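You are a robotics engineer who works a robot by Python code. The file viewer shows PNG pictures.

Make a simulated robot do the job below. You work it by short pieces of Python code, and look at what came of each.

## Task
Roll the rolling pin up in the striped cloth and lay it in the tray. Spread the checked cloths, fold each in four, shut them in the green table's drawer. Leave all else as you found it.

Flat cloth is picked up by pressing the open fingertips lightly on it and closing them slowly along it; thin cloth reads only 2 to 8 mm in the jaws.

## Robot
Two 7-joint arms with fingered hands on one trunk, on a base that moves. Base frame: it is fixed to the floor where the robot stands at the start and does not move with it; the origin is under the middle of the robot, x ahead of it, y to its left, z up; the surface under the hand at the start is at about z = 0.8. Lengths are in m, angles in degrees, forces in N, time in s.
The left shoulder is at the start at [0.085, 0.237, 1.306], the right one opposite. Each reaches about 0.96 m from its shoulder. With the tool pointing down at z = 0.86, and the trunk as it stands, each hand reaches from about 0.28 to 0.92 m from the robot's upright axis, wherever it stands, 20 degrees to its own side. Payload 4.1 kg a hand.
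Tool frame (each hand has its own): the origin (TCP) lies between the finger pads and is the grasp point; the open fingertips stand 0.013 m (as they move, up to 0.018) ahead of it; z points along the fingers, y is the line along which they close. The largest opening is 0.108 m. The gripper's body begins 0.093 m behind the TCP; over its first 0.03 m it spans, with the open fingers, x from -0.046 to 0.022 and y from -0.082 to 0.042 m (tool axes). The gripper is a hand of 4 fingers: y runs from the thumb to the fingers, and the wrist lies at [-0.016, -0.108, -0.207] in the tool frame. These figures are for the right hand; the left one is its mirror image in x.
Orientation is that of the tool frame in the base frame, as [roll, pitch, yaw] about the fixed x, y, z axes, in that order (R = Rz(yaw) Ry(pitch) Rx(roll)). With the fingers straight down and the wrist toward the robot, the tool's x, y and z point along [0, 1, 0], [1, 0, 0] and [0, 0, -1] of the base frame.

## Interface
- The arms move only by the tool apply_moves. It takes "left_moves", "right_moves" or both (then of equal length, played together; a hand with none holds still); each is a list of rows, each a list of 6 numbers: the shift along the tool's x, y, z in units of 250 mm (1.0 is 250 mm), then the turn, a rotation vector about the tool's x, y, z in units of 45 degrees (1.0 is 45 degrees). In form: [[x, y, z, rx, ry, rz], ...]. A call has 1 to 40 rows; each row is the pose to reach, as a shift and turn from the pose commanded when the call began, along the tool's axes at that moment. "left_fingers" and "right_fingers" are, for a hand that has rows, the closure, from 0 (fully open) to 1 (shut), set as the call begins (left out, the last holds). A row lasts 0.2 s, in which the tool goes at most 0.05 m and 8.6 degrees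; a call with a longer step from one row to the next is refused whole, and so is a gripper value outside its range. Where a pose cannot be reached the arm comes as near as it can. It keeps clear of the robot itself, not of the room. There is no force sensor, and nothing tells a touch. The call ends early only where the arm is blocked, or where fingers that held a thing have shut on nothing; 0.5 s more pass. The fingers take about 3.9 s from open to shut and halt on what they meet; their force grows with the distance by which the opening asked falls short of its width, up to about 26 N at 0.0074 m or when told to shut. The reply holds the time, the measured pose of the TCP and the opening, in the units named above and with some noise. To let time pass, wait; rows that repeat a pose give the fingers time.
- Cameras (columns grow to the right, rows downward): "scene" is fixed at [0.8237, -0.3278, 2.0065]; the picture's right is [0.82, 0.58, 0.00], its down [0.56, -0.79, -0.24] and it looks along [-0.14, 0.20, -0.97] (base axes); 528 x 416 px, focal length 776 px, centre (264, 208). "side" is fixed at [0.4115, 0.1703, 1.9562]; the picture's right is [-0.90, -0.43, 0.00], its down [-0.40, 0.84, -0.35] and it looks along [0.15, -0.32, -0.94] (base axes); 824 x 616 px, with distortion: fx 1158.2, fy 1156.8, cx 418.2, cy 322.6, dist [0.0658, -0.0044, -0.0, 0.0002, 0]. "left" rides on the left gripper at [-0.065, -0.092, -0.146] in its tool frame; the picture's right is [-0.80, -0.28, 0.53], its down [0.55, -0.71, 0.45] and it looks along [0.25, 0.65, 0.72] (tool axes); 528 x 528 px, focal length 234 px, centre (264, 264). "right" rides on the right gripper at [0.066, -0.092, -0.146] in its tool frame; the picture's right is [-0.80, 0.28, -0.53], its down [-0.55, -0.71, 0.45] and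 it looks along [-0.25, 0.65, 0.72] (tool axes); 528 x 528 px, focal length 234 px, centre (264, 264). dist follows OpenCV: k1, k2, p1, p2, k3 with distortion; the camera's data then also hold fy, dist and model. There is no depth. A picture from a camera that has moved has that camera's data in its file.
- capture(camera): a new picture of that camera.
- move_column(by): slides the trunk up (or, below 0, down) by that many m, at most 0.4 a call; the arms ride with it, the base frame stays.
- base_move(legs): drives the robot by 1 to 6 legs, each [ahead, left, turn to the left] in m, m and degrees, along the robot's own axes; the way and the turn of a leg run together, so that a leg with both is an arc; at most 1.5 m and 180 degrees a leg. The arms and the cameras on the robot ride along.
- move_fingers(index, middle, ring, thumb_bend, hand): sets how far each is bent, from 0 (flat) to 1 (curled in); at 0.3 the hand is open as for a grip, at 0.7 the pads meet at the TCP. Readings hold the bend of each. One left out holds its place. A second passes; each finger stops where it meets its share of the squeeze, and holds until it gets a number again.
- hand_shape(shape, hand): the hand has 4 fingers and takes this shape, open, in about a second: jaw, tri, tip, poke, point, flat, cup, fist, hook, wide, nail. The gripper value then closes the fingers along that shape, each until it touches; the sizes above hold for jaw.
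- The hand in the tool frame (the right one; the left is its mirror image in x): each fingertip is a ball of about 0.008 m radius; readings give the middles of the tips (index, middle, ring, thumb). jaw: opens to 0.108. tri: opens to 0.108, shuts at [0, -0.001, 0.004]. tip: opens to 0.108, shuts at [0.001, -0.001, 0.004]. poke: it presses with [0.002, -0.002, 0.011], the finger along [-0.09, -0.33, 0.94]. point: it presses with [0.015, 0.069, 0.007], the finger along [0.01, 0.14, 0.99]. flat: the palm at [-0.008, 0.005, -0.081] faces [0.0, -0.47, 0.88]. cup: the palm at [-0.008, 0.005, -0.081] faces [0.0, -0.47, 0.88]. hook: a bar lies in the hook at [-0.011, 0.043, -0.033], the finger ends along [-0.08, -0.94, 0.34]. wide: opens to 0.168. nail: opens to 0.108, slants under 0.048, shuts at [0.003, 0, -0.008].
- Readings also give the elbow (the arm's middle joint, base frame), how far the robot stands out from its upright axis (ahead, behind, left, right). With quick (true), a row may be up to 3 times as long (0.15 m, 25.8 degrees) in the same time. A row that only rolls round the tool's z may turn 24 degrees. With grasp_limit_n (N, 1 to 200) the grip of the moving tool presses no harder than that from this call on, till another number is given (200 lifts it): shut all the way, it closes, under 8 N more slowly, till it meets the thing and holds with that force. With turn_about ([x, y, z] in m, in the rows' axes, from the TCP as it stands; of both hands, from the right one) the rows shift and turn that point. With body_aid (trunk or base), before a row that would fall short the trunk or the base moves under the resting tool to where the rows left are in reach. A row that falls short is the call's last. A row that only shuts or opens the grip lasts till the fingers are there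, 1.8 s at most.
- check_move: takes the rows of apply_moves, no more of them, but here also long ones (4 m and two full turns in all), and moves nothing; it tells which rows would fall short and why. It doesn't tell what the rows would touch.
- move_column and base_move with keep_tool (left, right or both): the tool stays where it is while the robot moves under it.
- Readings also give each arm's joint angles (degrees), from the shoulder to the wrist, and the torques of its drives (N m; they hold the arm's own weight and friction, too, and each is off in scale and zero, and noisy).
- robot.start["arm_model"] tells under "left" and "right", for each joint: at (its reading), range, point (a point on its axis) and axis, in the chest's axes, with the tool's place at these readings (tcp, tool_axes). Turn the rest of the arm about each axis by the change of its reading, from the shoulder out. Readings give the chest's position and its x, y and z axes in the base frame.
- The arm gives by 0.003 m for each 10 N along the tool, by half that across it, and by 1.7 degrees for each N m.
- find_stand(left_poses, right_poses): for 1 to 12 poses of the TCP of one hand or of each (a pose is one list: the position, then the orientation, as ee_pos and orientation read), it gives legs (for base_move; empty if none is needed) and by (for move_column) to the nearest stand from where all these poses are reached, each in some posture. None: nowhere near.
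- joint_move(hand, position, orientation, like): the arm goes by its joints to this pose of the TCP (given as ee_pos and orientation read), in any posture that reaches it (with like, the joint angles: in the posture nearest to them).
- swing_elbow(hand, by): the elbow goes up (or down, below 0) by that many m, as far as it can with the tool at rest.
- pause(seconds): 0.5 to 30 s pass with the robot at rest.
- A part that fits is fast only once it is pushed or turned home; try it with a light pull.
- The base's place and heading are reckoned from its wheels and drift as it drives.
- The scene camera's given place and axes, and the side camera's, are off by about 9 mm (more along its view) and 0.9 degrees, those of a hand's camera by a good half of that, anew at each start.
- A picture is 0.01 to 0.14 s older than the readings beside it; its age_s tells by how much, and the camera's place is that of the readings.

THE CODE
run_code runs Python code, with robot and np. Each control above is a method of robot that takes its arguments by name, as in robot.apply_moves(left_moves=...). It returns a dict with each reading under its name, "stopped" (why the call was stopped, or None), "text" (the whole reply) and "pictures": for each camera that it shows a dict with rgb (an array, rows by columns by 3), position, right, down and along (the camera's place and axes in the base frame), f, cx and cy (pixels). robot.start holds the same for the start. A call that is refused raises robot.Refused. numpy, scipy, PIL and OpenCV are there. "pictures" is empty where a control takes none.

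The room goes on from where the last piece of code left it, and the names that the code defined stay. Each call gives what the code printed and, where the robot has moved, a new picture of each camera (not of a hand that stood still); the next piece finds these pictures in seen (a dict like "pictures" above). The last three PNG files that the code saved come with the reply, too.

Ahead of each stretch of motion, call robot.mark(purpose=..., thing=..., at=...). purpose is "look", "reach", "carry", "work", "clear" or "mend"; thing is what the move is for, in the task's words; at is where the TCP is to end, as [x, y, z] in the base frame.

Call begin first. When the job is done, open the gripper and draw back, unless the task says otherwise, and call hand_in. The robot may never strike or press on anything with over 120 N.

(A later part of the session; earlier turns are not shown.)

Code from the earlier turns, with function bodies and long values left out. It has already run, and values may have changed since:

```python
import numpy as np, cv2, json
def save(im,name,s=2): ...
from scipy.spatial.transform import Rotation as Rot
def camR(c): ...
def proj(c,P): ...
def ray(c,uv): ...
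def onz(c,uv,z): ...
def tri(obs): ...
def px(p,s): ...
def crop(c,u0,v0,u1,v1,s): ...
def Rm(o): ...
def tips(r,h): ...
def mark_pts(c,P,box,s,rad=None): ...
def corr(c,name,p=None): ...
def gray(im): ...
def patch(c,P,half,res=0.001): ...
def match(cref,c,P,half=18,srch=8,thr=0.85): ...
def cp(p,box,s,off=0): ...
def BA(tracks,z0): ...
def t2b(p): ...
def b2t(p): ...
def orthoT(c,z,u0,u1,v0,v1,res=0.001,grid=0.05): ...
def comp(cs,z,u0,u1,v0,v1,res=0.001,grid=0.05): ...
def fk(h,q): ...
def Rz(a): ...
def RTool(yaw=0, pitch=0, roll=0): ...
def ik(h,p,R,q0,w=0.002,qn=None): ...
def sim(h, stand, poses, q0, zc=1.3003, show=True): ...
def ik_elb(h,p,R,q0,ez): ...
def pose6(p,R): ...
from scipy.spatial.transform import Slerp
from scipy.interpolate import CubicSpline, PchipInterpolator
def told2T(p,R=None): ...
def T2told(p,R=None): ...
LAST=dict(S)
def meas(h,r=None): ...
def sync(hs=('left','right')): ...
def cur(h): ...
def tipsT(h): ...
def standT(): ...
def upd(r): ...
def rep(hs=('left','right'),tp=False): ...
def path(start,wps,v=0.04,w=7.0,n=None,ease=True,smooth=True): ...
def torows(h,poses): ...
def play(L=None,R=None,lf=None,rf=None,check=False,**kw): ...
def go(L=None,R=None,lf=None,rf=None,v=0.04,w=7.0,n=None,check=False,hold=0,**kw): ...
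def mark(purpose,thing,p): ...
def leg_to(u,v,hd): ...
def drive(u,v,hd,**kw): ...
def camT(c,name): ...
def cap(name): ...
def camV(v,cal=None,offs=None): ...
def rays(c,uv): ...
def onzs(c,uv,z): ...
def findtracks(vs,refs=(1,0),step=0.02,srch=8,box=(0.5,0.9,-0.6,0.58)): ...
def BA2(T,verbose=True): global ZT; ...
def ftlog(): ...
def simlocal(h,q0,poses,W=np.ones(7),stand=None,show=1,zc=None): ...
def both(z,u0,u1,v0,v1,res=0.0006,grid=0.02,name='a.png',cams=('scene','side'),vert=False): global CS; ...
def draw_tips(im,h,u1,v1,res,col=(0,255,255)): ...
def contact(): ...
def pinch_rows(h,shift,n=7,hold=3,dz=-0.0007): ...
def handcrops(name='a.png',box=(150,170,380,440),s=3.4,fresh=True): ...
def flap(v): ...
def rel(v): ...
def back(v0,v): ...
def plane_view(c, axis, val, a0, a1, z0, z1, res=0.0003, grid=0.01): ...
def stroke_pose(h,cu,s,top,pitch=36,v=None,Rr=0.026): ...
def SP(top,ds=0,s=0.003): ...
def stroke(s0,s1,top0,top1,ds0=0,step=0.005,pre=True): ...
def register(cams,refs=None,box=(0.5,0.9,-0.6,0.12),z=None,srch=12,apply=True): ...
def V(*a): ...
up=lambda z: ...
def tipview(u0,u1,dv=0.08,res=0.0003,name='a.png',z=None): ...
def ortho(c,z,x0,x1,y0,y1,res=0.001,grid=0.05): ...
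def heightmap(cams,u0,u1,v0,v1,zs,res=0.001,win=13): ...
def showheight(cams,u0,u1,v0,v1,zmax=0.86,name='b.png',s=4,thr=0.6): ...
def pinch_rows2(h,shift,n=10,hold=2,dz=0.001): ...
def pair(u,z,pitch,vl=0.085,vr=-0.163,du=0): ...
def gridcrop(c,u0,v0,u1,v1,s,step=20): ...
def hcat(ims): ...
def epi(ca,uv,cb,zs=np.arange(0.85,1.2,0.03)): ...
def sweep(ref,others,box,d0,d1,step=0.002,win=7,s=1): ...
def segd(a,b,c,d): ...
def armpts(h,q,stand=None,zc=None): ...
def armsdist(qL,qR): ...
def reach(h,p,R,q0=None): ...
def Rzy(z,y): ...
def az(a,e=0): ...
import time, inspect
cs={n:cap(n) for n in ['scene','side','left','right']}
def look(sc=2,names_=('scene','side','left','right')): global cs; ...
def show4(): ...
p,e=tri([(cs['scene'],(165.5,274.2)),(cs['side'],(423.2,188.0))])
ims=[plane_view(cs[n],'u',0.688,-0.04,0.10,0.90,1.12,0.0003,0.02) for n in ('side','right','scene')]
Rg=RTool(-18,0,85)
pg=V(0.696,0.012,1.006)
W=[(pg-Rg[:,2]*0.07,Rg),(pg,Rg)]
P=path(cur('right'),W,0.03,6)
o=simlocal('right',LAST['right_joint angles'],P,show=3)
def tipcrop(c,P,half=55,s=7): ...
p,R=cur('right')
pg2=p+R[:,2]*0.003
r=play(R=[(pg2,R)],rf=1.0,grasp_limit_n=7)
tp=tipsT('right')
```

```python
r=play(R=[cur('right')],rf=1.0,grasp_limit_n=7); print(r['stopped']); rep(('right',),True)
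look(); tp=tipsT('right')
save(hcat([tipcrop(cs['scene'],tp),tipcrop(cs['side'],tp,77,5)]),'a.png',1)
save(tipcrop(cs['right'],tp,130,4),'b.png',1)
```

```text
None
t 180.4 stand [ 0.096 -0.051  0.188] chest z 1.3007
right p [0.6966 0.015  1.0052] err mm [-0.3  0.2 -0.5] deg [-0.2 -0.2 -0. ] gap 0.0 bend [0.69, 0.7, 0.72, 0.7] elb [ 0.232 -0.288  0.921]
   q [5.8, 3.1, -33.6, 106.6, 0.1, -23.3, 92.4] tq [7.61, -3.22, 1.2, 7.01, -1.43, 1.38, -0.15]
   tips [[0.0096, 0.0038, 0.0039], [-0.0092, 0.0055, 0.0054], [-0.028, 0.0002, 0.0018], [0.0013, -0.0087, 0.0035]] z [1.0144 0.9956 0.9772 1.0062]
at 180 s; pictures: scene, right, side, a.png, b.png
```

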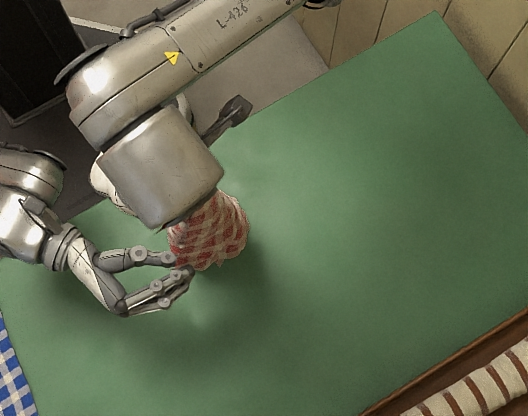

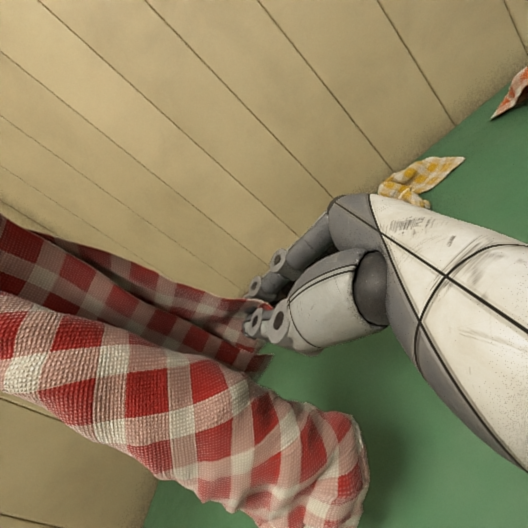

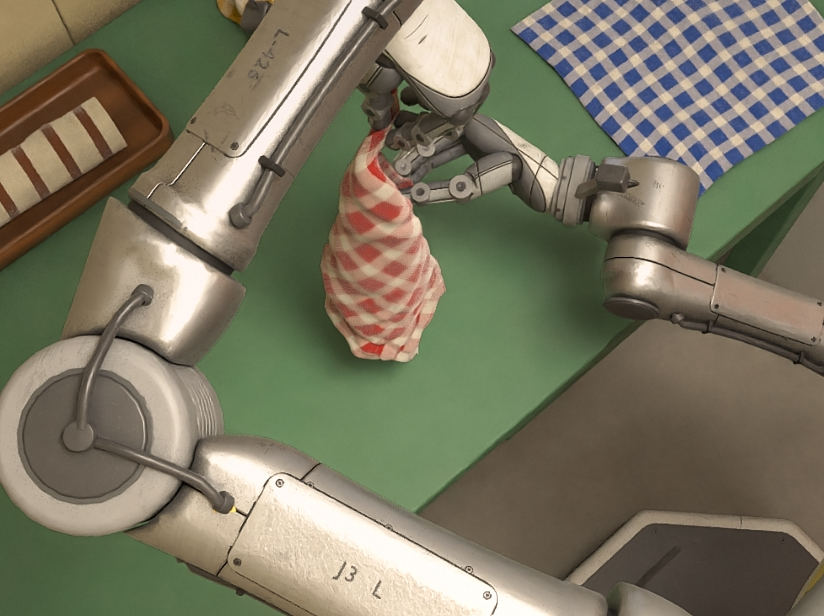

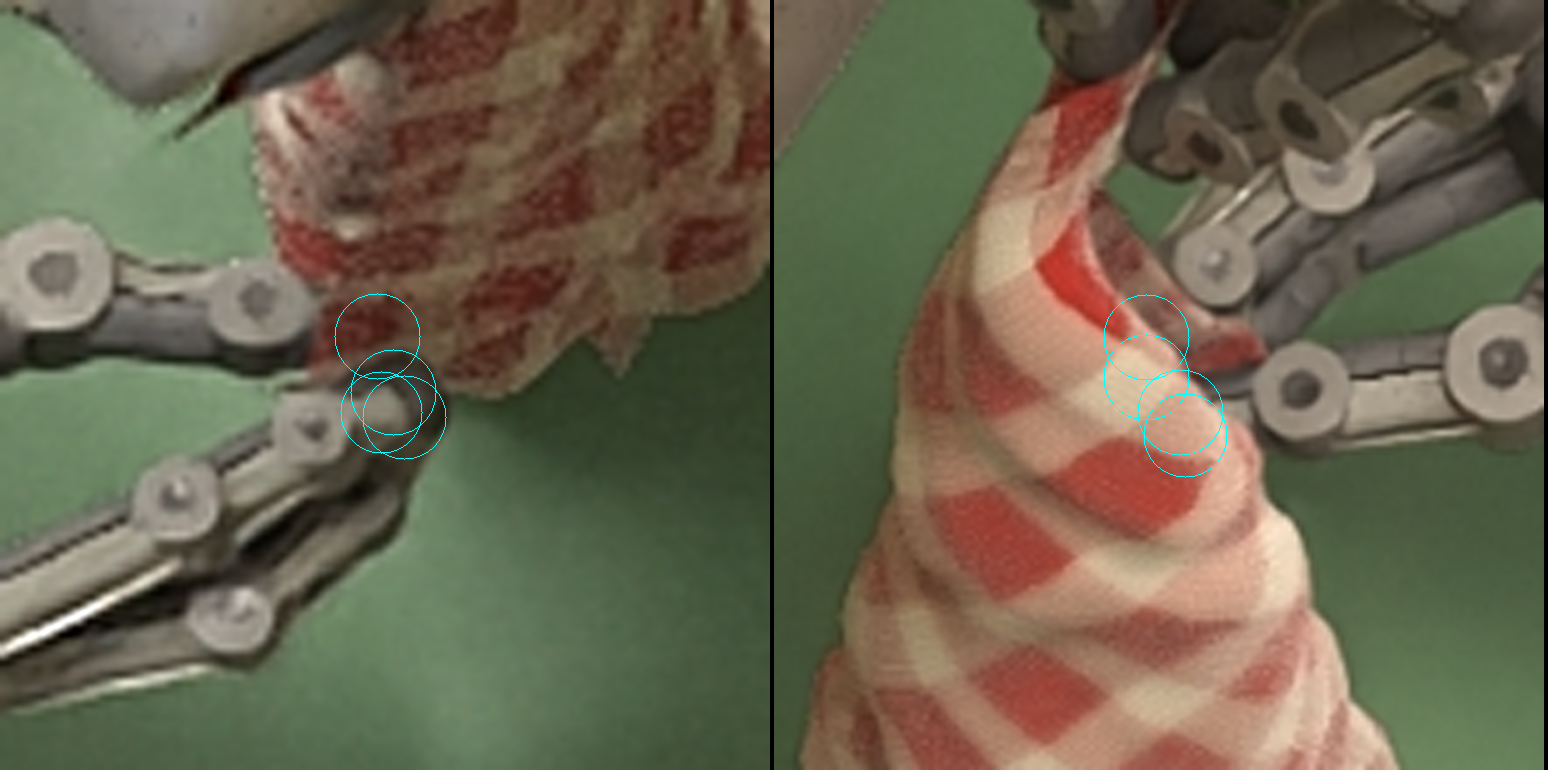

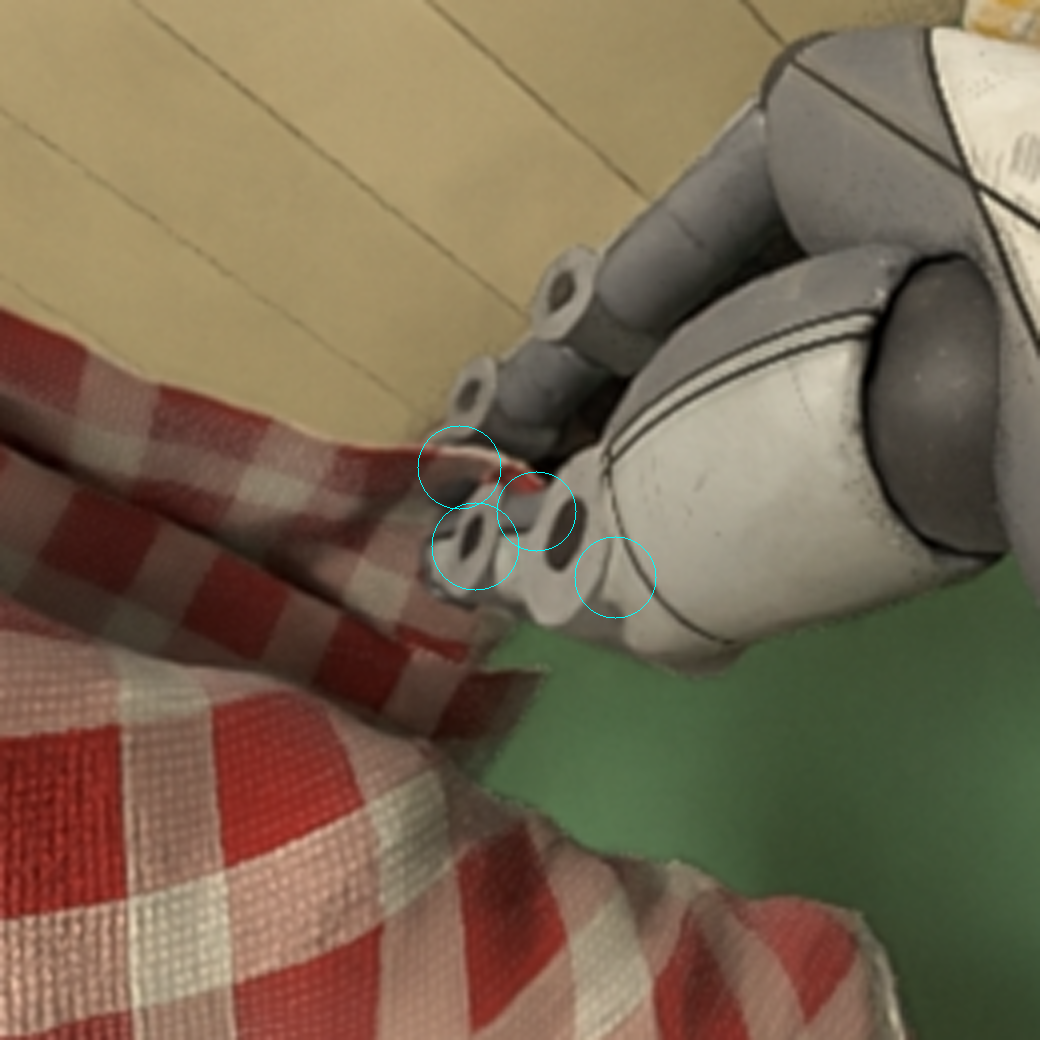

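```python
pl,Rl=cur('left'); pr,Rr=cur('right'); print(np.linalg.norm(pl-pr))
n=12; L=[];Rr_=[]
RlE=RTool(-150,-22); RrE=RTool(-12,8,35)
slL=Slerp([0,1],Rot.from_matrix([Rl,RlE])); slR=Slerp([0,1],Rot.from_matrix([Rr,RrE]))
plE=V(0.68,0.12,1.14); d0=pr-pl; d0n=np.linalg.norm(d0); dE=V(0,-1,0)
ang=np.arccos(d0@dE/d0n); axn=np.cross(d0,dE); axn/=np.linalg.norm(axn)
ts=np.cumsum([0.55]+[1]*(n-3)+[0.8,0.35]); ts/=ts[-1]
for t in ts:
    p=pl+(plE-pl)*t; d=Rot.from_rotvec(axn*ang*t).apply(d0/d0n)*(d0n+(0.19-d0n)*min(1,3*t)-0.008*np.sin(np.pi*t))
    L.append((p,slL(t).as_matrix())); Rr_.append((p+d,slR(t).as_matrix()))
oL=simlocal('left',LAST['left_joint angles'],L,show=4); oR=simlocal('right',LAST['right_joint angles'],Rr_,show=4)
print([round(armsdist(a[0],b[0]),3) for a,b in zip(oL,oR)])
r=play(L=L,R=Rr_,check=True)
```

```text
0.194463772448469
0 [0.661 0.044 1.192] err 0.000 [  85   45  -56  103  116 -100  -74] elb [0.535 0.337 1.354]
4 [0.669 0.074 1.172] err 0.000 [ 82  48 -57 105 114 -99 -76] elb [0.524 0.36  1.344]
8 [0.676 0.104 1.151] err 0.000 [ 80  51 -58 106 111 -98 -77] elb [0.513 0.382 1.334]
11 [0.68 0.12 1.14] err 0.000 [ 78  53 -58 107 109 -97 -78] elb [0.506 0.392 1.328]
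0 [0.697 0.005 1.007] err 0.000 [  7   5 -34 108   0 -26  93] elb [ 0.239 -0.302  0.923]
4 [ 0.694 -0.049  1.04 ] err 0.000 [ 15  18 -36 121   3 -51  92] elb [ 0.293 -0.383  0.949]
8 [ 0.686 -0.074  1.099] err 0.000 [ 29  25 -38 131   9 -79  89] elb [ 0.382 -0.415  1.004]
11 [ 0.68 -0.07  1.14] err 0.000 [ 40  25 -39 133  14 -95  88] elb [ 0.441 -0.402  1.049]
[np.float64(0.242), np.float64(0.238), np.float64(0.233), np.float64(0.228), np.float64(0.224), np.float64(0.221), np.float64(0.218), np.float64(0.215), np.float64(0.212), np.float64(0.21), np.float64(0.208), np.float64(0.208)]
every row is in reach
left fingertips at the last pose, as now bent (base frame): [[0.672, -0.151, 1.133], [0.675, -0.169, 1.134], [0.678, -0.187, 1.138], [0.687, -0.157, 1.14]]
right fingertips at the last pose, as now bent (base frame): [[0.608, -0.328, 1.142], [0.602, -0.342, 1.13], [0.588, -0.354, 1.123], [0.594, -0.327, 1.136]]
at 180 s; pictures: scene, side
```

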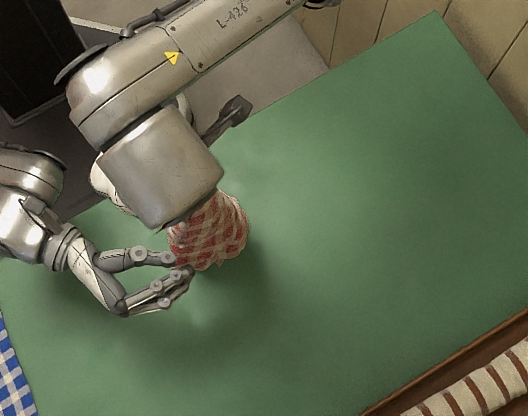

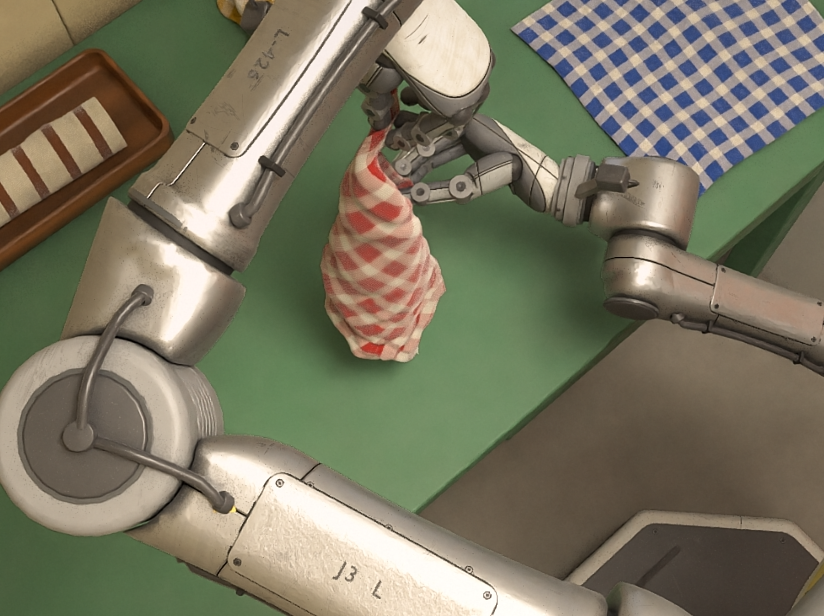

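```python
mark('work','red checked cloth',Rr_[-1][0])
r=play(L=L,R=Rr_,lf=1.0,rf=1.0,grasp_limit_n=12); print(r['stopped']); rep(tp=True)
time.sleep(2.0); look(); show4()
```

```text
None
t 183.3 stand [ 0.096 -0.051  0.188] chest z 1.301
left p [0.6806 0.1205 1.1394] err mm [ 0.6  0.5 -0.6] deg [-0.3  0.1 -0.1] gap 0.0 bend [0.69, 0.71, 0.71, 0.7] elb [0.508 0.397 1.331]
   q [78.7, 53.2, -59.0, 107.9, 109.3, -96.4, -77.3] tq [23.41, 9.9, 9.03, -0.93, -1.31, -0.82, 0.3]
   tips [[-0.0088, 0.0062, 0.0052], [0.009, 0.0042, 0.0039], [0.0283, 0.001, 0.0005], [-0.0007, -0.0109, 0.0035]] z [1.1322 1.1343 1.1387 1.1402]
right p [ 0.6795 -0.0684  1.1386] err mm [-0.5  1.6 -1.4] deg [-0.  -0.2 -0.3] gap 0.0 bend [0.69, 0.71, 0.72, 0.7] elb [ 0.439 -0.398  1.045]
   q [38.9, 25.1, -39.4, 133.9, 13.3, -95.5, 88.3] tq [11.88, 3.4, 7.17, 3.02, -2.48, -0.07, -0.23]
   tips [[0.0095, 0.0034, 0.0054], [-0.0098, 0.0026, 0.0053], [-0.028, 0.0002, 0.0018], [0.0011, -0.0077, 0.0042]] z [1.1401 1.1291 1.1213 1.1347]
at 186 s; pictures: scene, right, left, side, a.png, b.png, c.png
```

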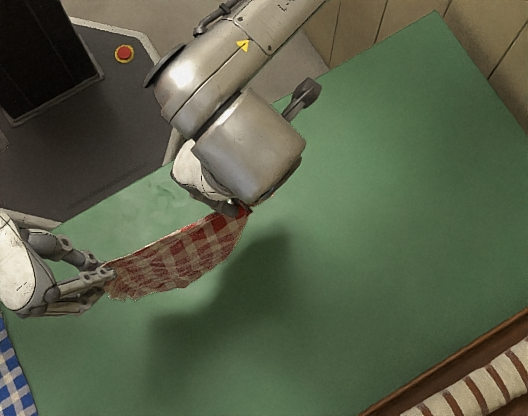

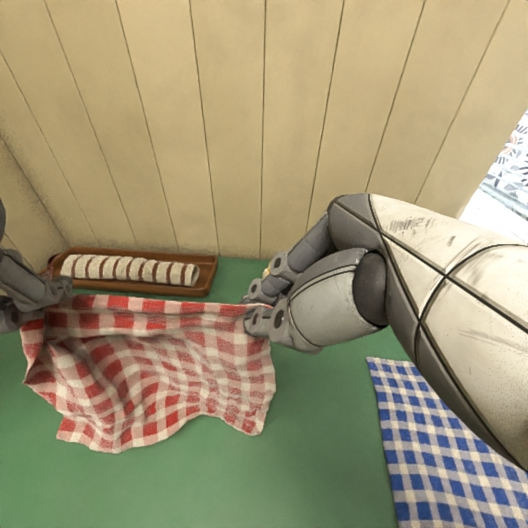

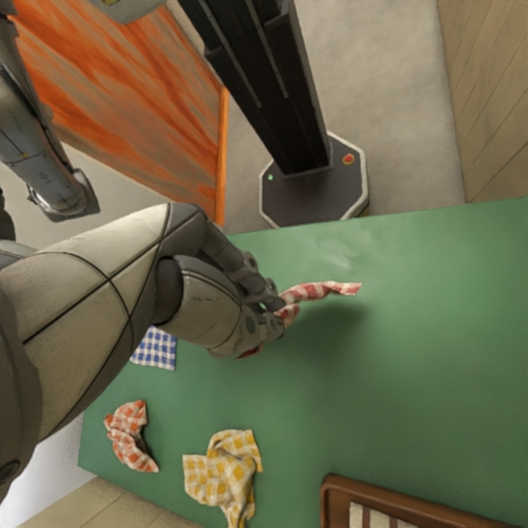

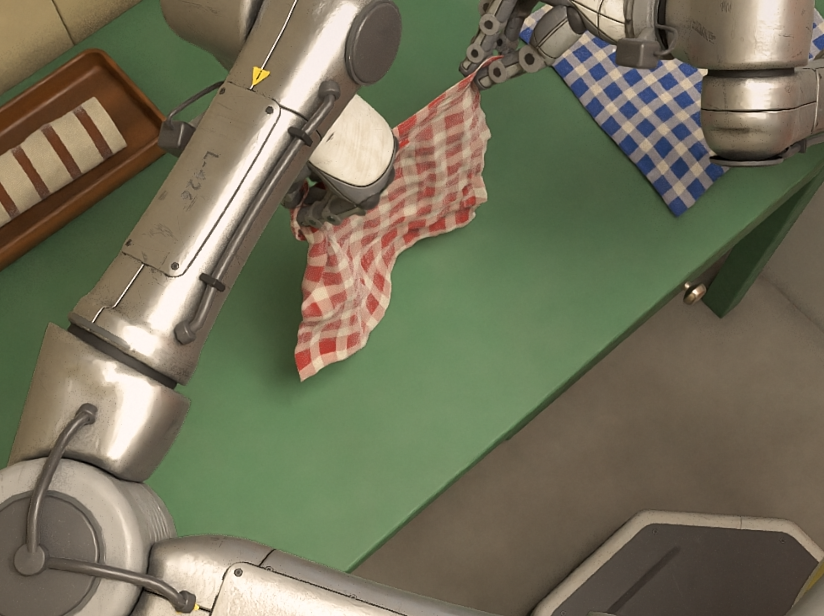

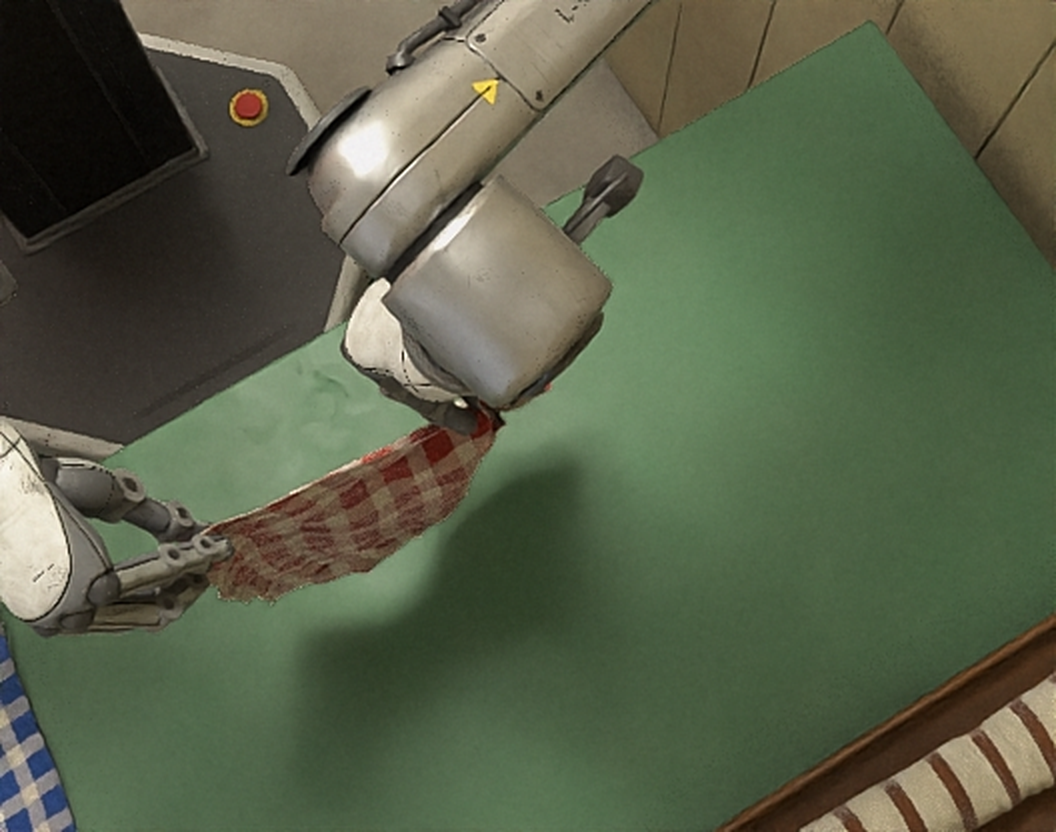

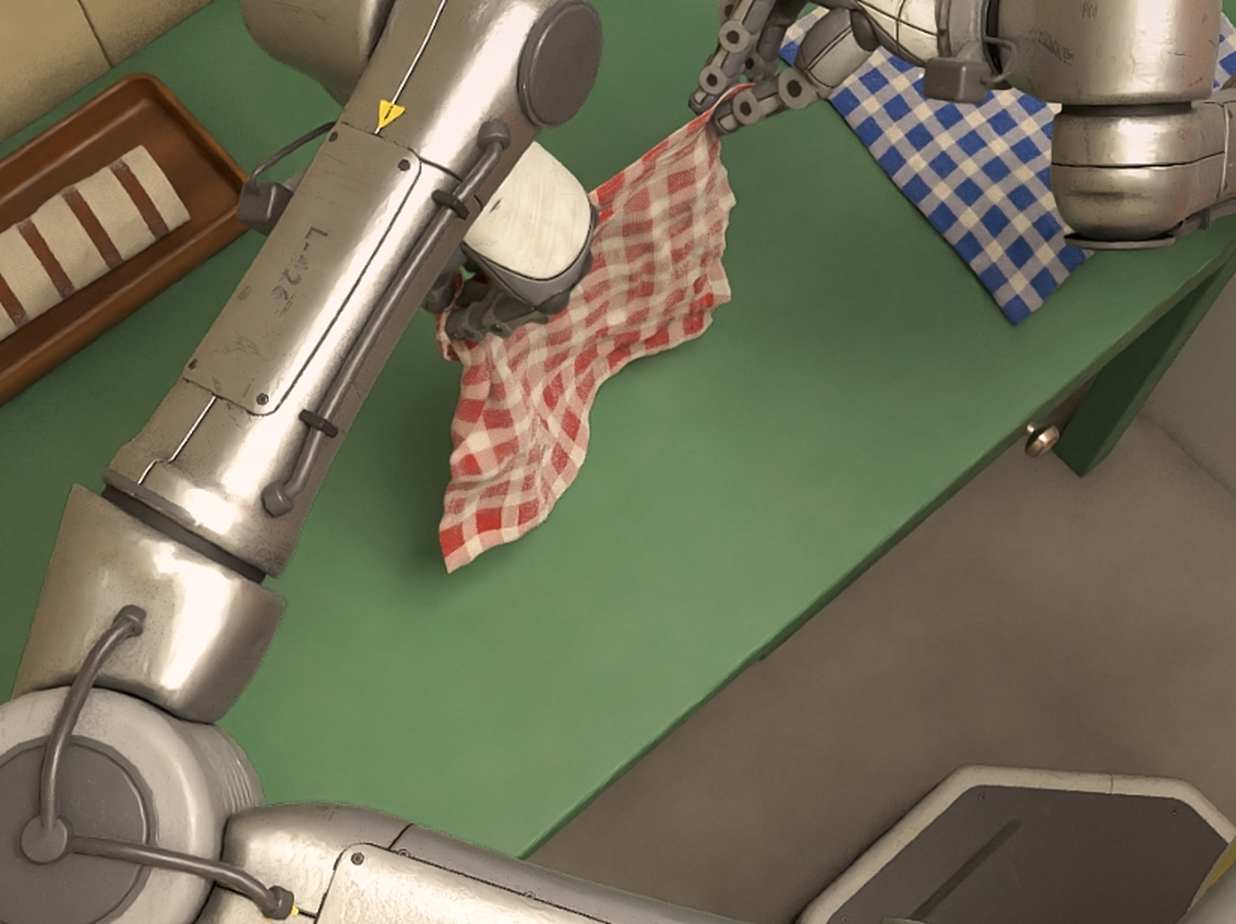

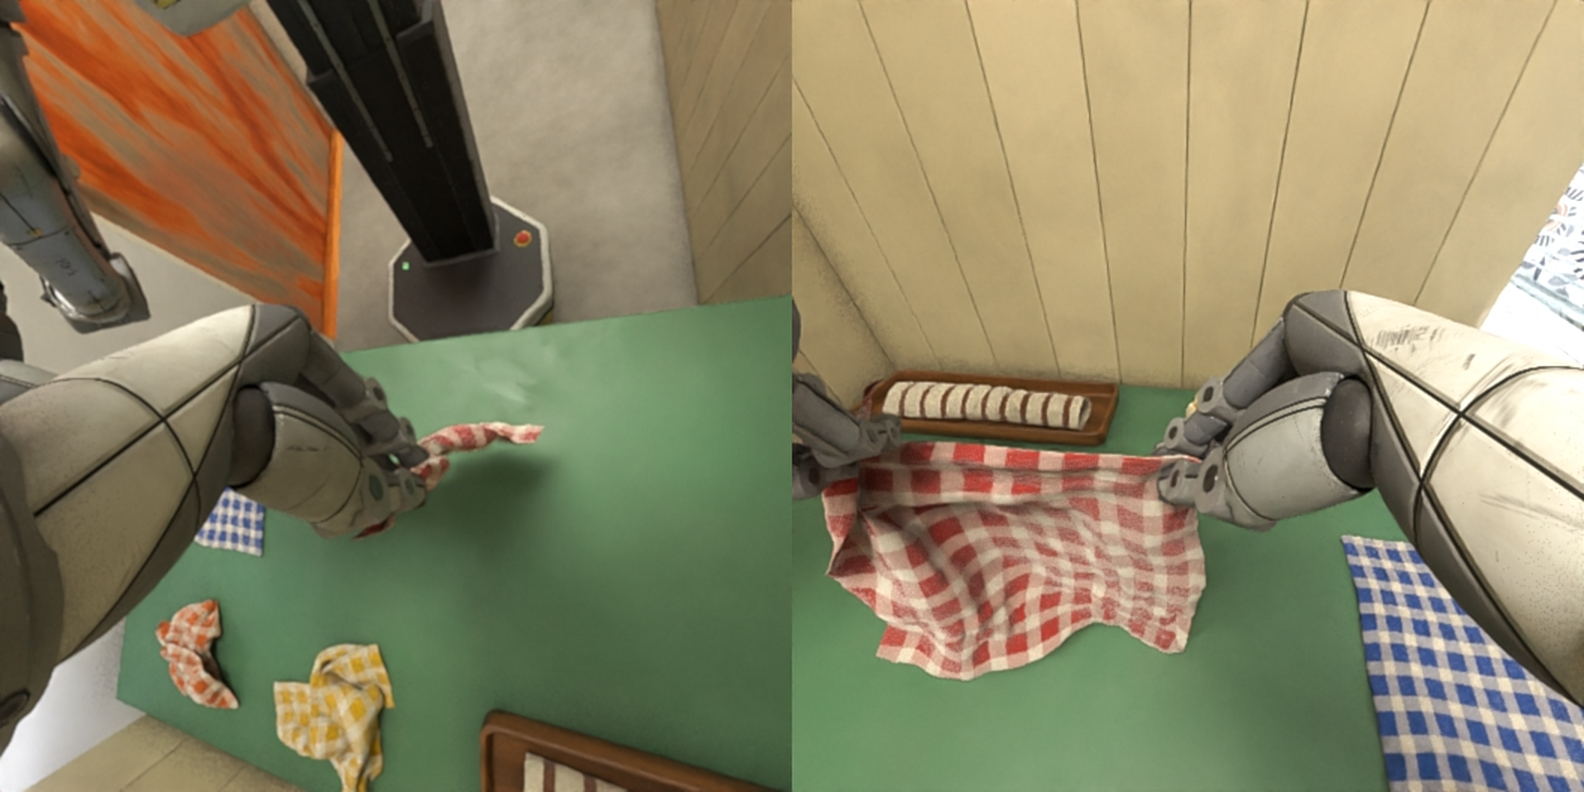

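```python
look()
ims=[plane_view(cs[n],'u',0.68,-0.14,0.26,0.82,1.2,0.0005,0.02) for n in ('side','right')]
save(hcat(ims),'a.png',1)
save(hcat([crop(cs['right'],0,250,160,470,5),crop(cs['side'],260,150,420,390,5)]),'b.png',1)
```

```text
at 187 s; pictures: a.png, b.png
```

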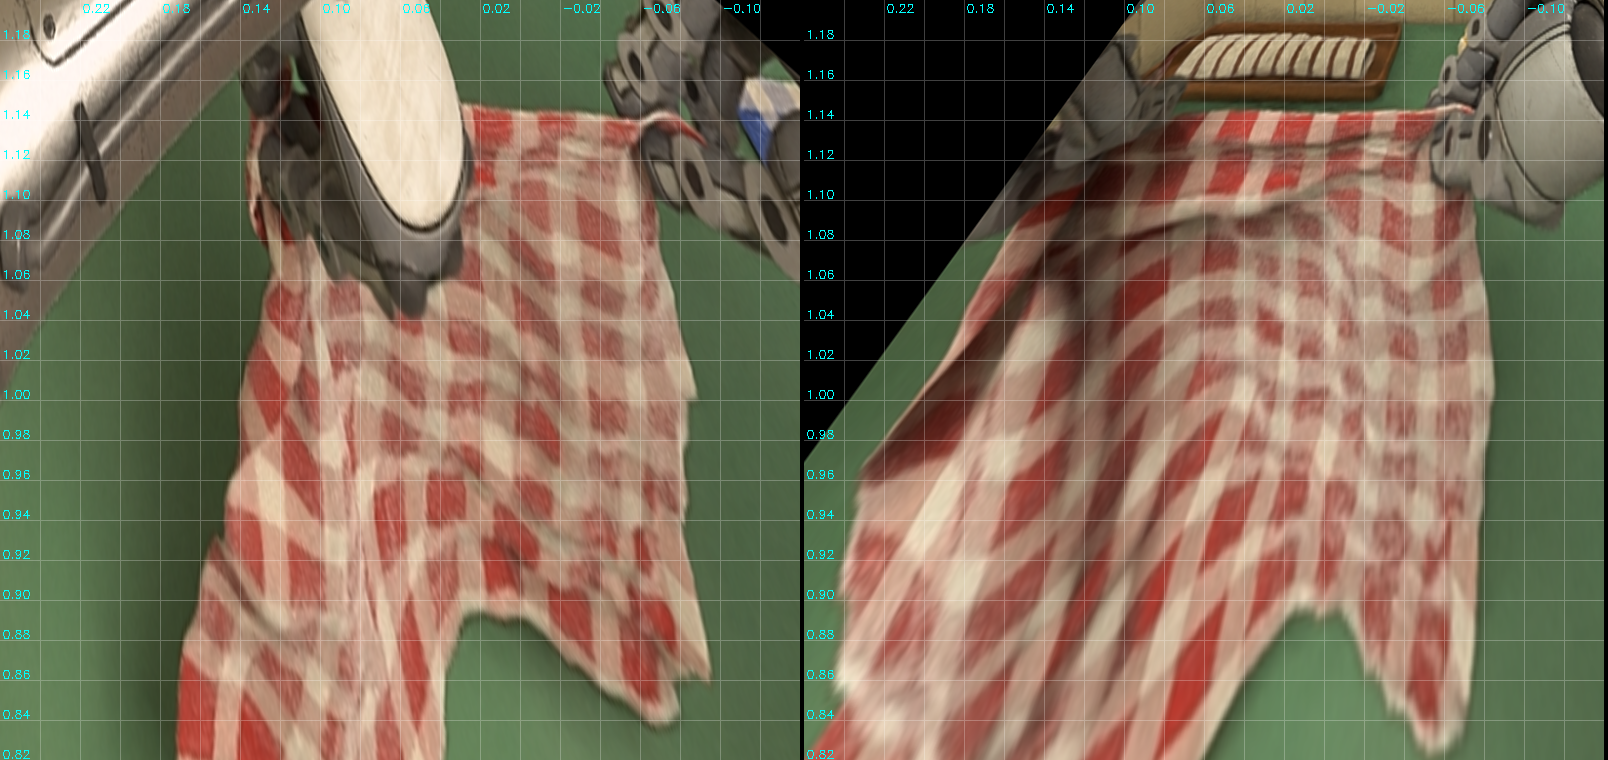

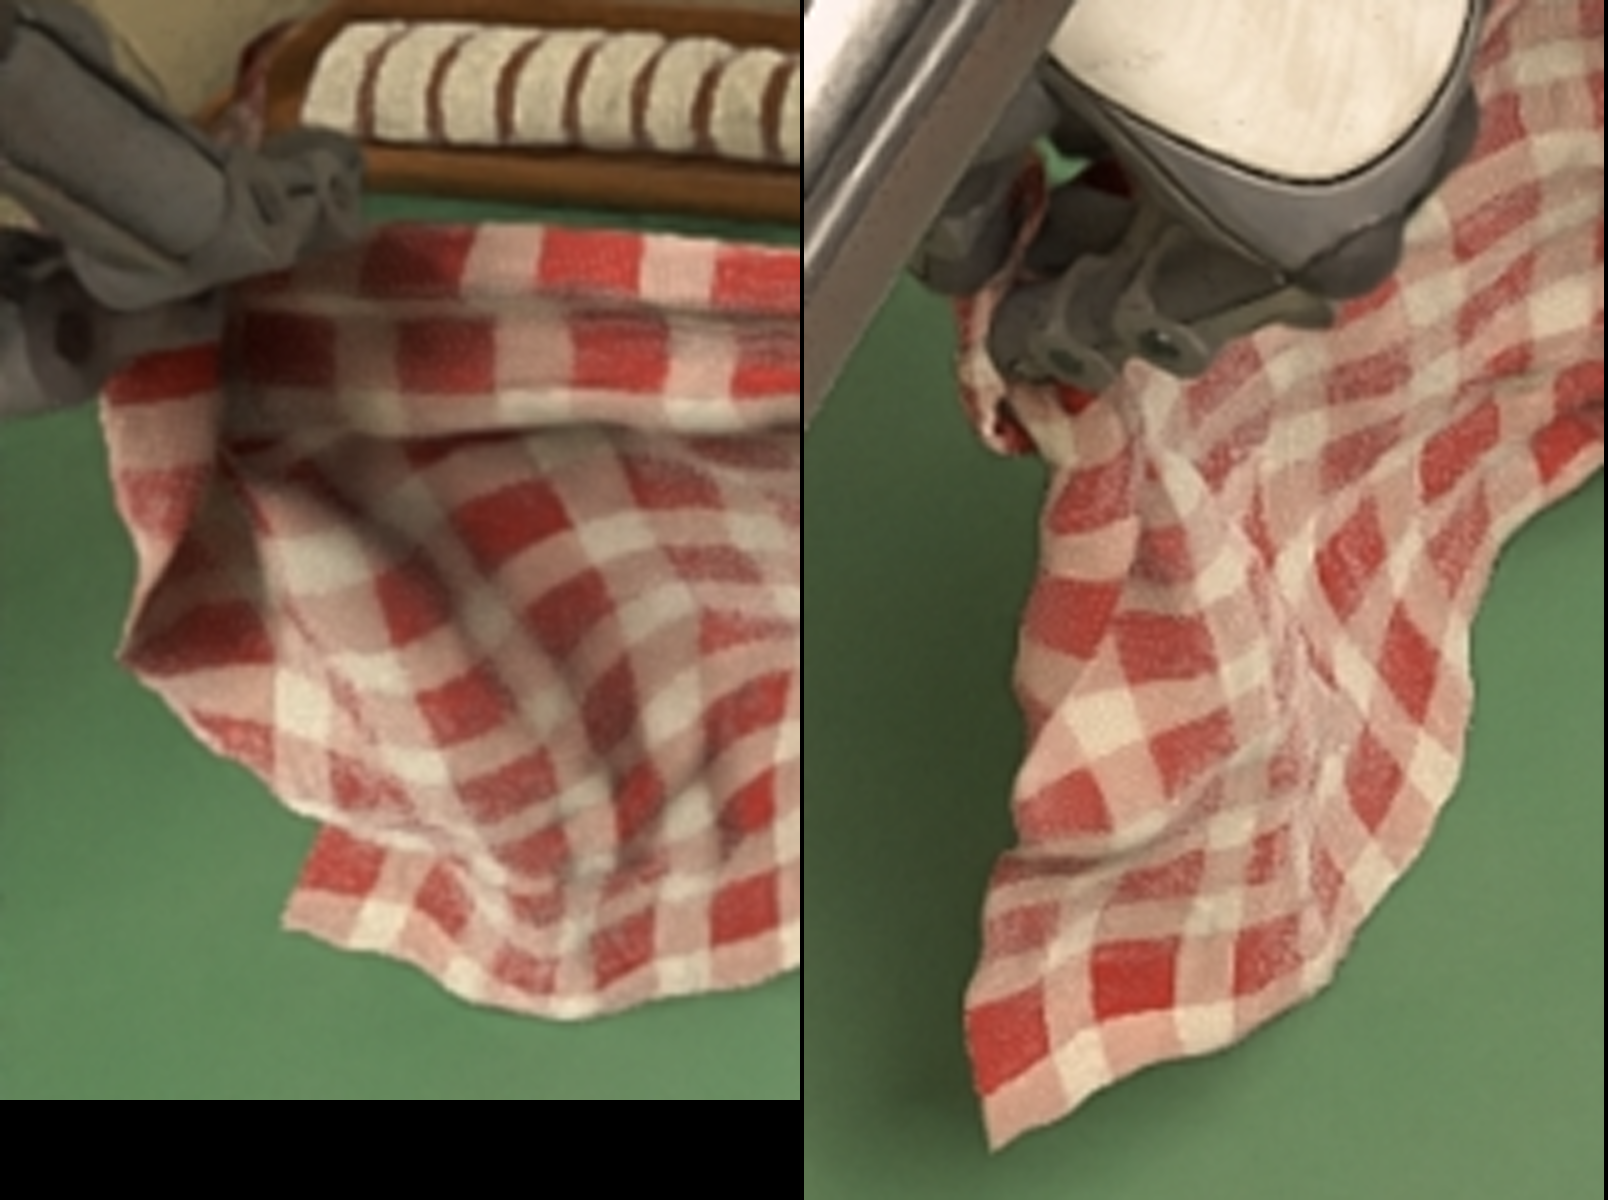

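```python
tp=tipsT('right')
save(hcat([tipcrop(cs['scene'],tp,40,10),tipcrop(cs['side'],tp,50,8)]),'a.png',1)
save(tipcrop(cs['right'],tp,70,7),'b.png',1)
print(tri([(cs['side'],(300.5,380)),(cs['right'],(56.5,435))]), tri([(cs['side'],(300.5,380)),(cs['left'],(362,286))]))
print(tri([(cs['side'],(487,200)),(cs['right'],(262,434))]))
```

```text
(array([0.6398, 0.1864, 0.9125]), [array([-0.6, -0.5]), array([-0.2,  0.7])]) (array([0.6428, 0.1859, 0.9016]), [array([-1. ,  0.5]), array([-0.7, -0.2])])
(array([ 0.6619, -0.0736,  0.915 ]), [array([0.2, 0.2]), array([-0. , -0.3])])
at 187 s; pictures: a.png, b.png
```

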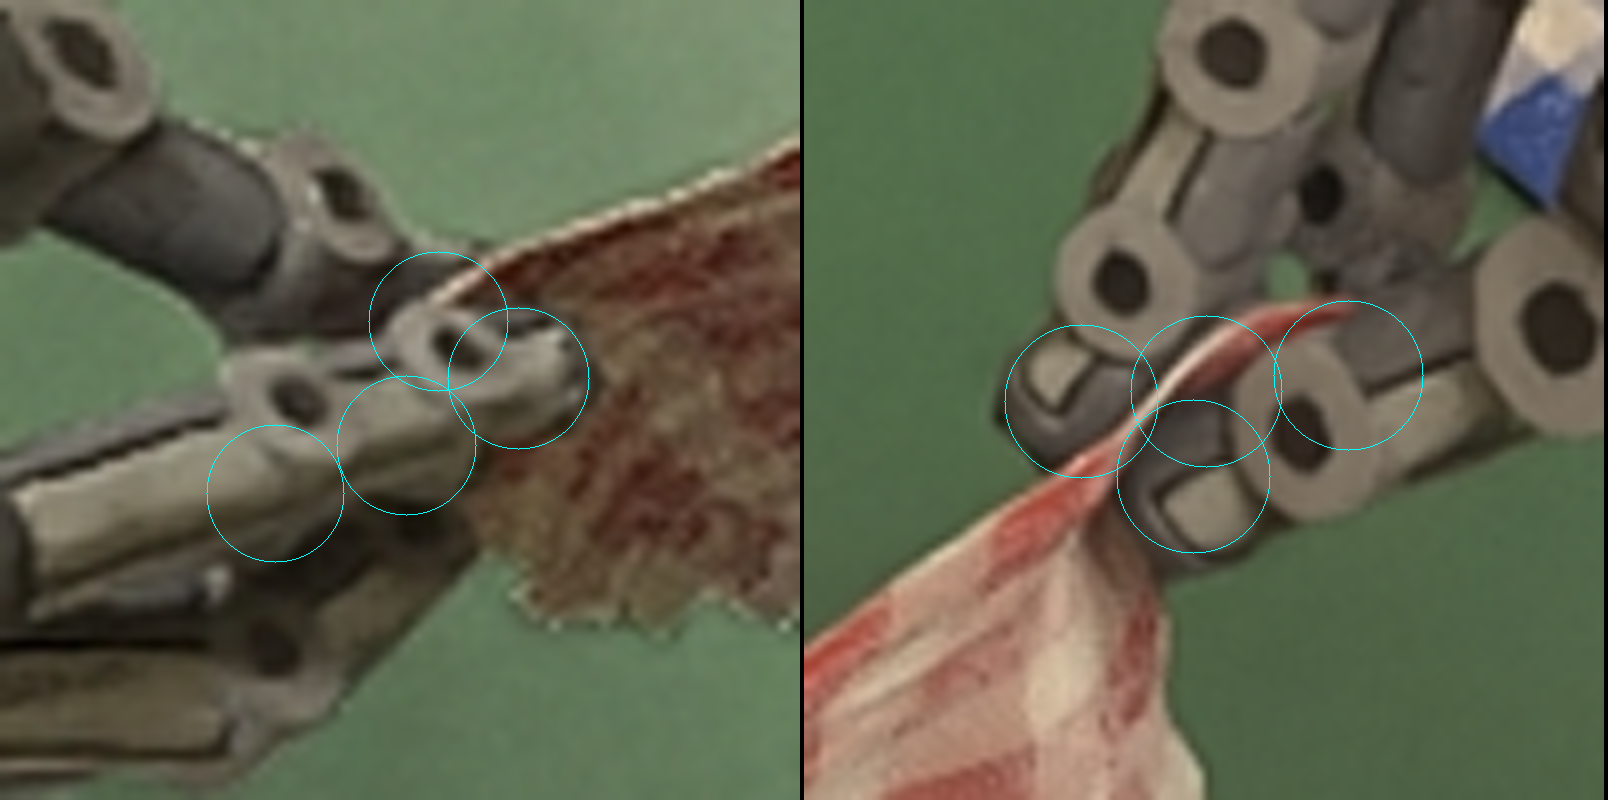

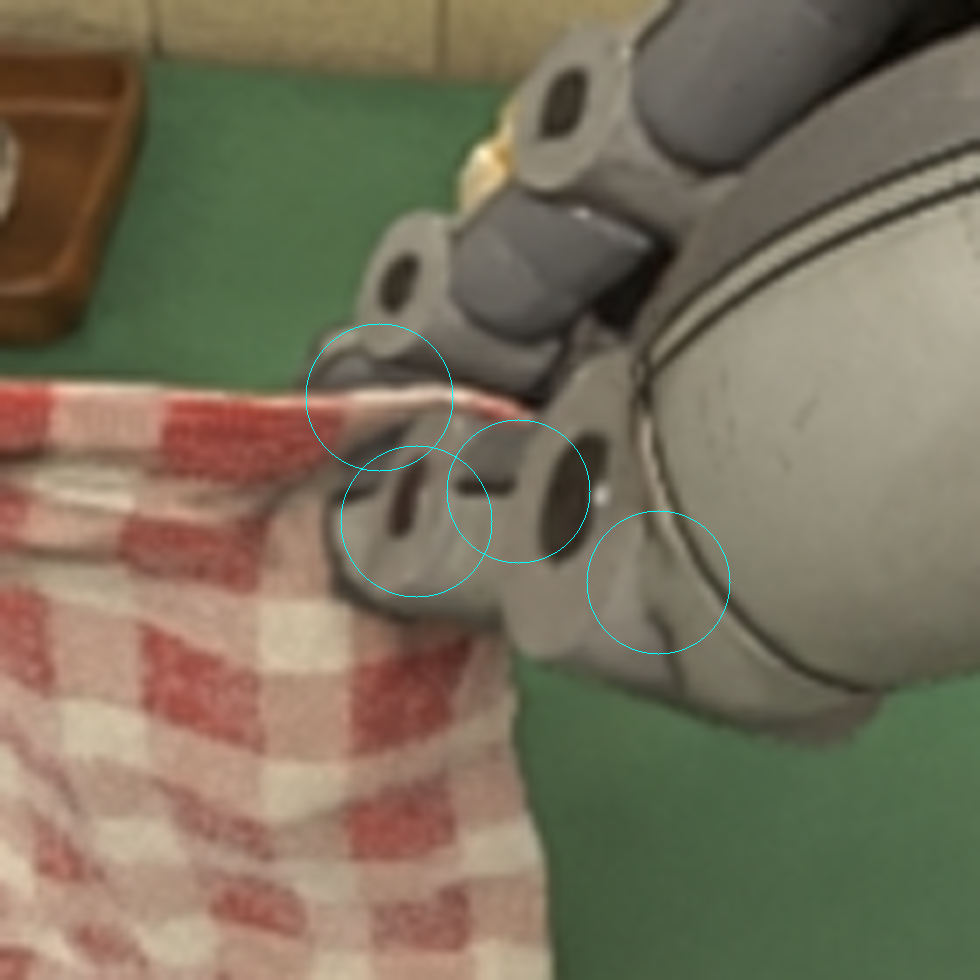

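```python
def two(Wl,Wr,v=0.035,w=6,n=None):
    if n is None: n=max(len(path(cur('left'),Wl,v,w)),len(path(cur('right'),Wr,v,w)))
    return path(cur('left'),Wl,v,w,n),path(cur('right'),Wr,v,w,n)
def sim2(L,R,show=4):
    oL=simlocal('left',LAST['left_joint angles'],L,show=show) if L is not None else None
    oR=simlocal('right',LAST['right_joint angles'],R,show=show) if R is not None else None
    qL=[a[0] for a in oL] if oL else [np.array(LAST['left_joint angles'])]*len(oR)
    qR=[a[0] for a in oR] if oR else [np.array(LAST['right_joint angles'])]*len(oL)
    print('min arm dist',round(min(armsdist(a,b) for a,b in zip(qL,qR)),3))
def lockstep(C,offs,Rls,Rrs,v=0.03,n=None):
    """centre path through C (first = start); offs: left-minus-centre vector per waypoint; orientations per waypoint"""
    C=np.array(C,float); offs=np.array(offs,float)
    rl=Rot.from_matrix(Rls); rr=Rot.from_matrix(Rrs)
    seg=np.max([np.linalg.norm(np.diff(C+offs,axis=0),axis=1)/v,np.linalg.norm(np.diff(C-offs,axis=0),axis=1)/v,np.degrees((rl[:-1].inv()*rl[1:]).magnitude())/7,np.degrees((rr[:-1].inv()*rr[1:]).magnitude())/7],0)+1e-6
    s=np.concatenate([[0],np.cumsum(seg)])
    if n is None: n=int(np.ceil(s[-1]+1.5))
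    wt=np.ones(n)
    if n>=4: wt[0]=0.55; wt[-1]=0.35; wt[-2]=0.8
    t=np.clip(np.cumsum(wt)/wt.sum()*s[-1],0,s[-1])
    c=PchipInterpolator(s,C,axis=0)(t); o=PchipInterpolator(s,offs,axis=0)(t)
    return list(zip(c+o,Slerp(s,rl)(t).as_matrix())),list(zip(c-o,Slerp(s,rr)(t).as_matrix()))
pl,Rl=cur('left'); pr,Rr=cur('right'); c0=(pl+pr)/2; o0=(pl-pr)/2
C=[c0,V(0.57,0.025,1.085),V(0.505,0.025,1.05),V(0.50,0.025,1.0),V(0.55,0.025,0.935),V(0.63,0.025,0.87),V(0.69,0.025,0.84)]
Rls=[Rl,RTool(-152,-20),RTool(-155,-18),RTool(-155,-16),RTool(-155,-10),RTool(-155,0),RTool(-155,5)]
Rrs=[Rr,RTool(-5,0,35),RTool(0,-5,35),RTool(0,-8,35),RTool(0,-12,32),RTool(-3,-18,28),RTool(-5,-20,25)]
L,R_=lockstep(C,[o0]*7,Rls,Rrs,0.03); print(len(L)); sim2(L,R_,3)
r=play(L=L,R=R_,check=True)
```

```text
19
0 [0.666 0.12  1.133] err 0.000 [ 78  54 -59 110 109 -96 -77] elb [0.502 0.4   1.328]
3 [0.59  0.12  1.095] err 0.000 [ 72  59 -59 125 108 -90 -70] elb [0.478 0.431 1.31 ]
6 [0.51  0.12  1.057] err 0.000 [ 67  62 -61 139 105 -85 -65] elb [0.457 0.452 1.289]
9 [0.506 0.12  0.981] err 0.000 [ 59  59 -66 135  97 -82 -70] elb [0.449 0.452 1.238]
12 [0.568 0.12  0.918] err 0.000 [ 57  52 -68 115 101 -83 -86] elb [0.464 0.423 1.203]
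15 [0.635 0.12  0.867] err 0.000 [  58   41  -68   87  107  -89 -103] elb [0.492 0.365 1.174]
18 [0.69 0.12 0.84] err 0.000 [  61   30  -68   59  109  -96 -118] elb [0.52  0.292 1.162]
0 [ 0.666 -0.07   1.133] err 0.000 [ 38  25 -39 135  15 -96  88] elb [ 0.434 -0.403  1.042]
3 [ 0.59  -0.07   1.095] err 0.000 [ 31  26 -42 144  16 -98  89] elb [ 0.391 -0.416  1.012]
6 [ 0.51  -0.07   1.057] err 0.056 [  21   25  -46  144   15 -101   86] elb [ 0.328 -0.42   0.975]
9 [ 0.506 -0.07   0.981] err 0.001 [ 12  25 -47 144  14 -91  80] elb [ 0.273 -0.428  0.958]
12 [ 0.568 -0.07   0.918] err 0.000 [ 16  25 -44 129  21 -83  77] elb [ 0.299 -0.424  0.965]
15 [ 0.635 -0.07   0.867] err 0.000 [ 23  22 -43 112  26 -79  74] elb [ 0.343 -0.403  0.977]
18 [ 0.69 -0.07  0.84] err 0.000 [ 29  20 -43  98  29 -76  71] elb [ 0.381 -0.381  0.992]
min arm dist 0.208
right hand would fall short: row 6, 7, 8, 9, 10 (row 6: the arm would meet the robot's body; short by 0.034 m and 3.0 degrees; another posture of the arm reaches the last pose; with body_aid the robot looks for a place from which the rows are in reach)
left fingertips at the last pose, as now bent (base frame): [[0.677, -0.155, 0.835], [0.68, -0.173, 0.836], [0.684, -0.192, 0.839], [0.694, -0.162, 0.835]]
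right fingertips at the last pose, as now bent (base frame): [[0.616, -0.33, 0.838], [0.605, -0.345, 0.83], [0.593, -0.359, 0.828], [0.602, -0.333, 0.839]]
at 187 s; pictures: scene, side
```

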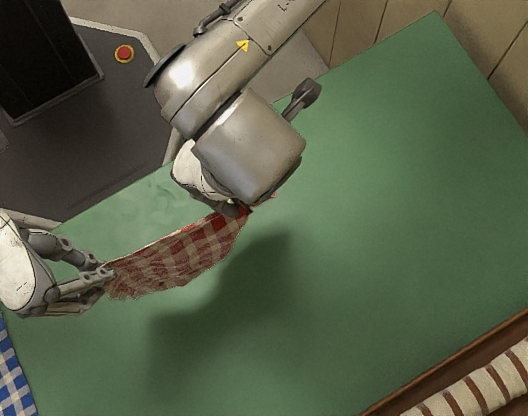

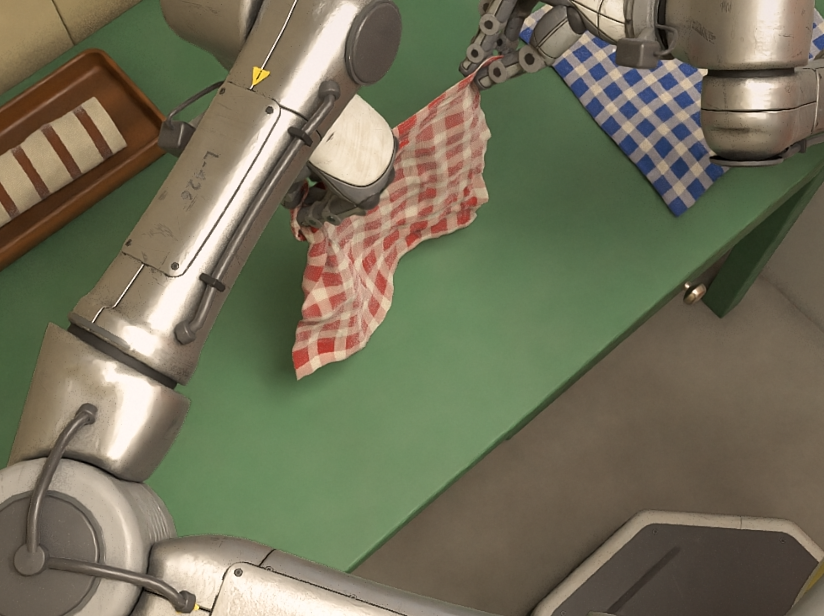

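```python
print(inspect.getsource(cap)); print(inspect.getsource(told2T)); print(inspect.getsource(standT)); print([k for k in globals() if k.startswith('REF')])
mark('carry','red checked cloth',cur('right')[0]+V(-0.125,0,0))
r=drive(-0.03,-0.051,0.19); print(r['stopped']); rep(tp=True)
look()
tl,tr=tipsT('left'),tipsT('right')
save(hcat([tipcrop(cs['scene'],tr,40,10),tipcrop(cs['side'],tr,50,8)]),'a.png',1)
```

```text
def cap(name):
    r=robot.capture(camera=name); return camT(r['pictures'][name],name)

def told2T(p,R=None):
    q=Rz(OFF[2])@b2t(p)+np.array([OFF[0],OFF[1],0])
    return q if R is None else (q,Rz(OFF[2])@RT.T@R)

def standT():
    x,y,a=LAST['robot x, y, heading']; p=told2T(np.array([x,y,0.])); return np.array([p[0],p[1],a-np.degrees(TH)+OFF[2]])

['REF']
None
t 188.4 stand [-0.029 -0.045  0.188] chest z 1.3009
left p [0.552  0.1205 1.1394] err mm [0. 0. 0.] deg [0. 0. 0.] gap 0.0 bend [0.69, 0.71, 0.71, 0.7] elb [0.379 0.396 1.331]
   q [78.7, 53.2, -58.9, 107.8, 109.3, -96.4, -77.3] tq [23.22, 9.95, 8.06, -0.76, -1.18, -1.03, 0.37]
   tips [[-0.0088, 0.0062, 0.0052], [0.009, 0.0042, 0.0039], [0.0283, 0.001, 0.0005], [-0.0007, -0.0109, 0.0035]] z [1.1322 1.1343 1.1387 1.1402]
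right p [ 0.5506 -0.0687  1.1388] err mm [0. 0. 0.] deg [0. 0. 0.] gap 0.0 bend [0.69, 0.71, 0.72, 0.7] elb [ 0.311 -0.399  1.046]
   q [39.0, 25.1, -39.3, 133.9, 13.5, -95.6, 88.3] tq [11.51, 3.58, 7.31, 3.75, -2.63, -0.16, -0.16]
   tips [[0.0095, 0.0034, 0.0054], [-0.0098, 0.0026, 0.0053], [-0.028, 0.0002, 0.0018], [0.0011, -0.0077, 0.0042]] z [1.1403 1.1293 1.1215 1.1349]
at 189 s; pictures: scene, right, left, side, a.png
```

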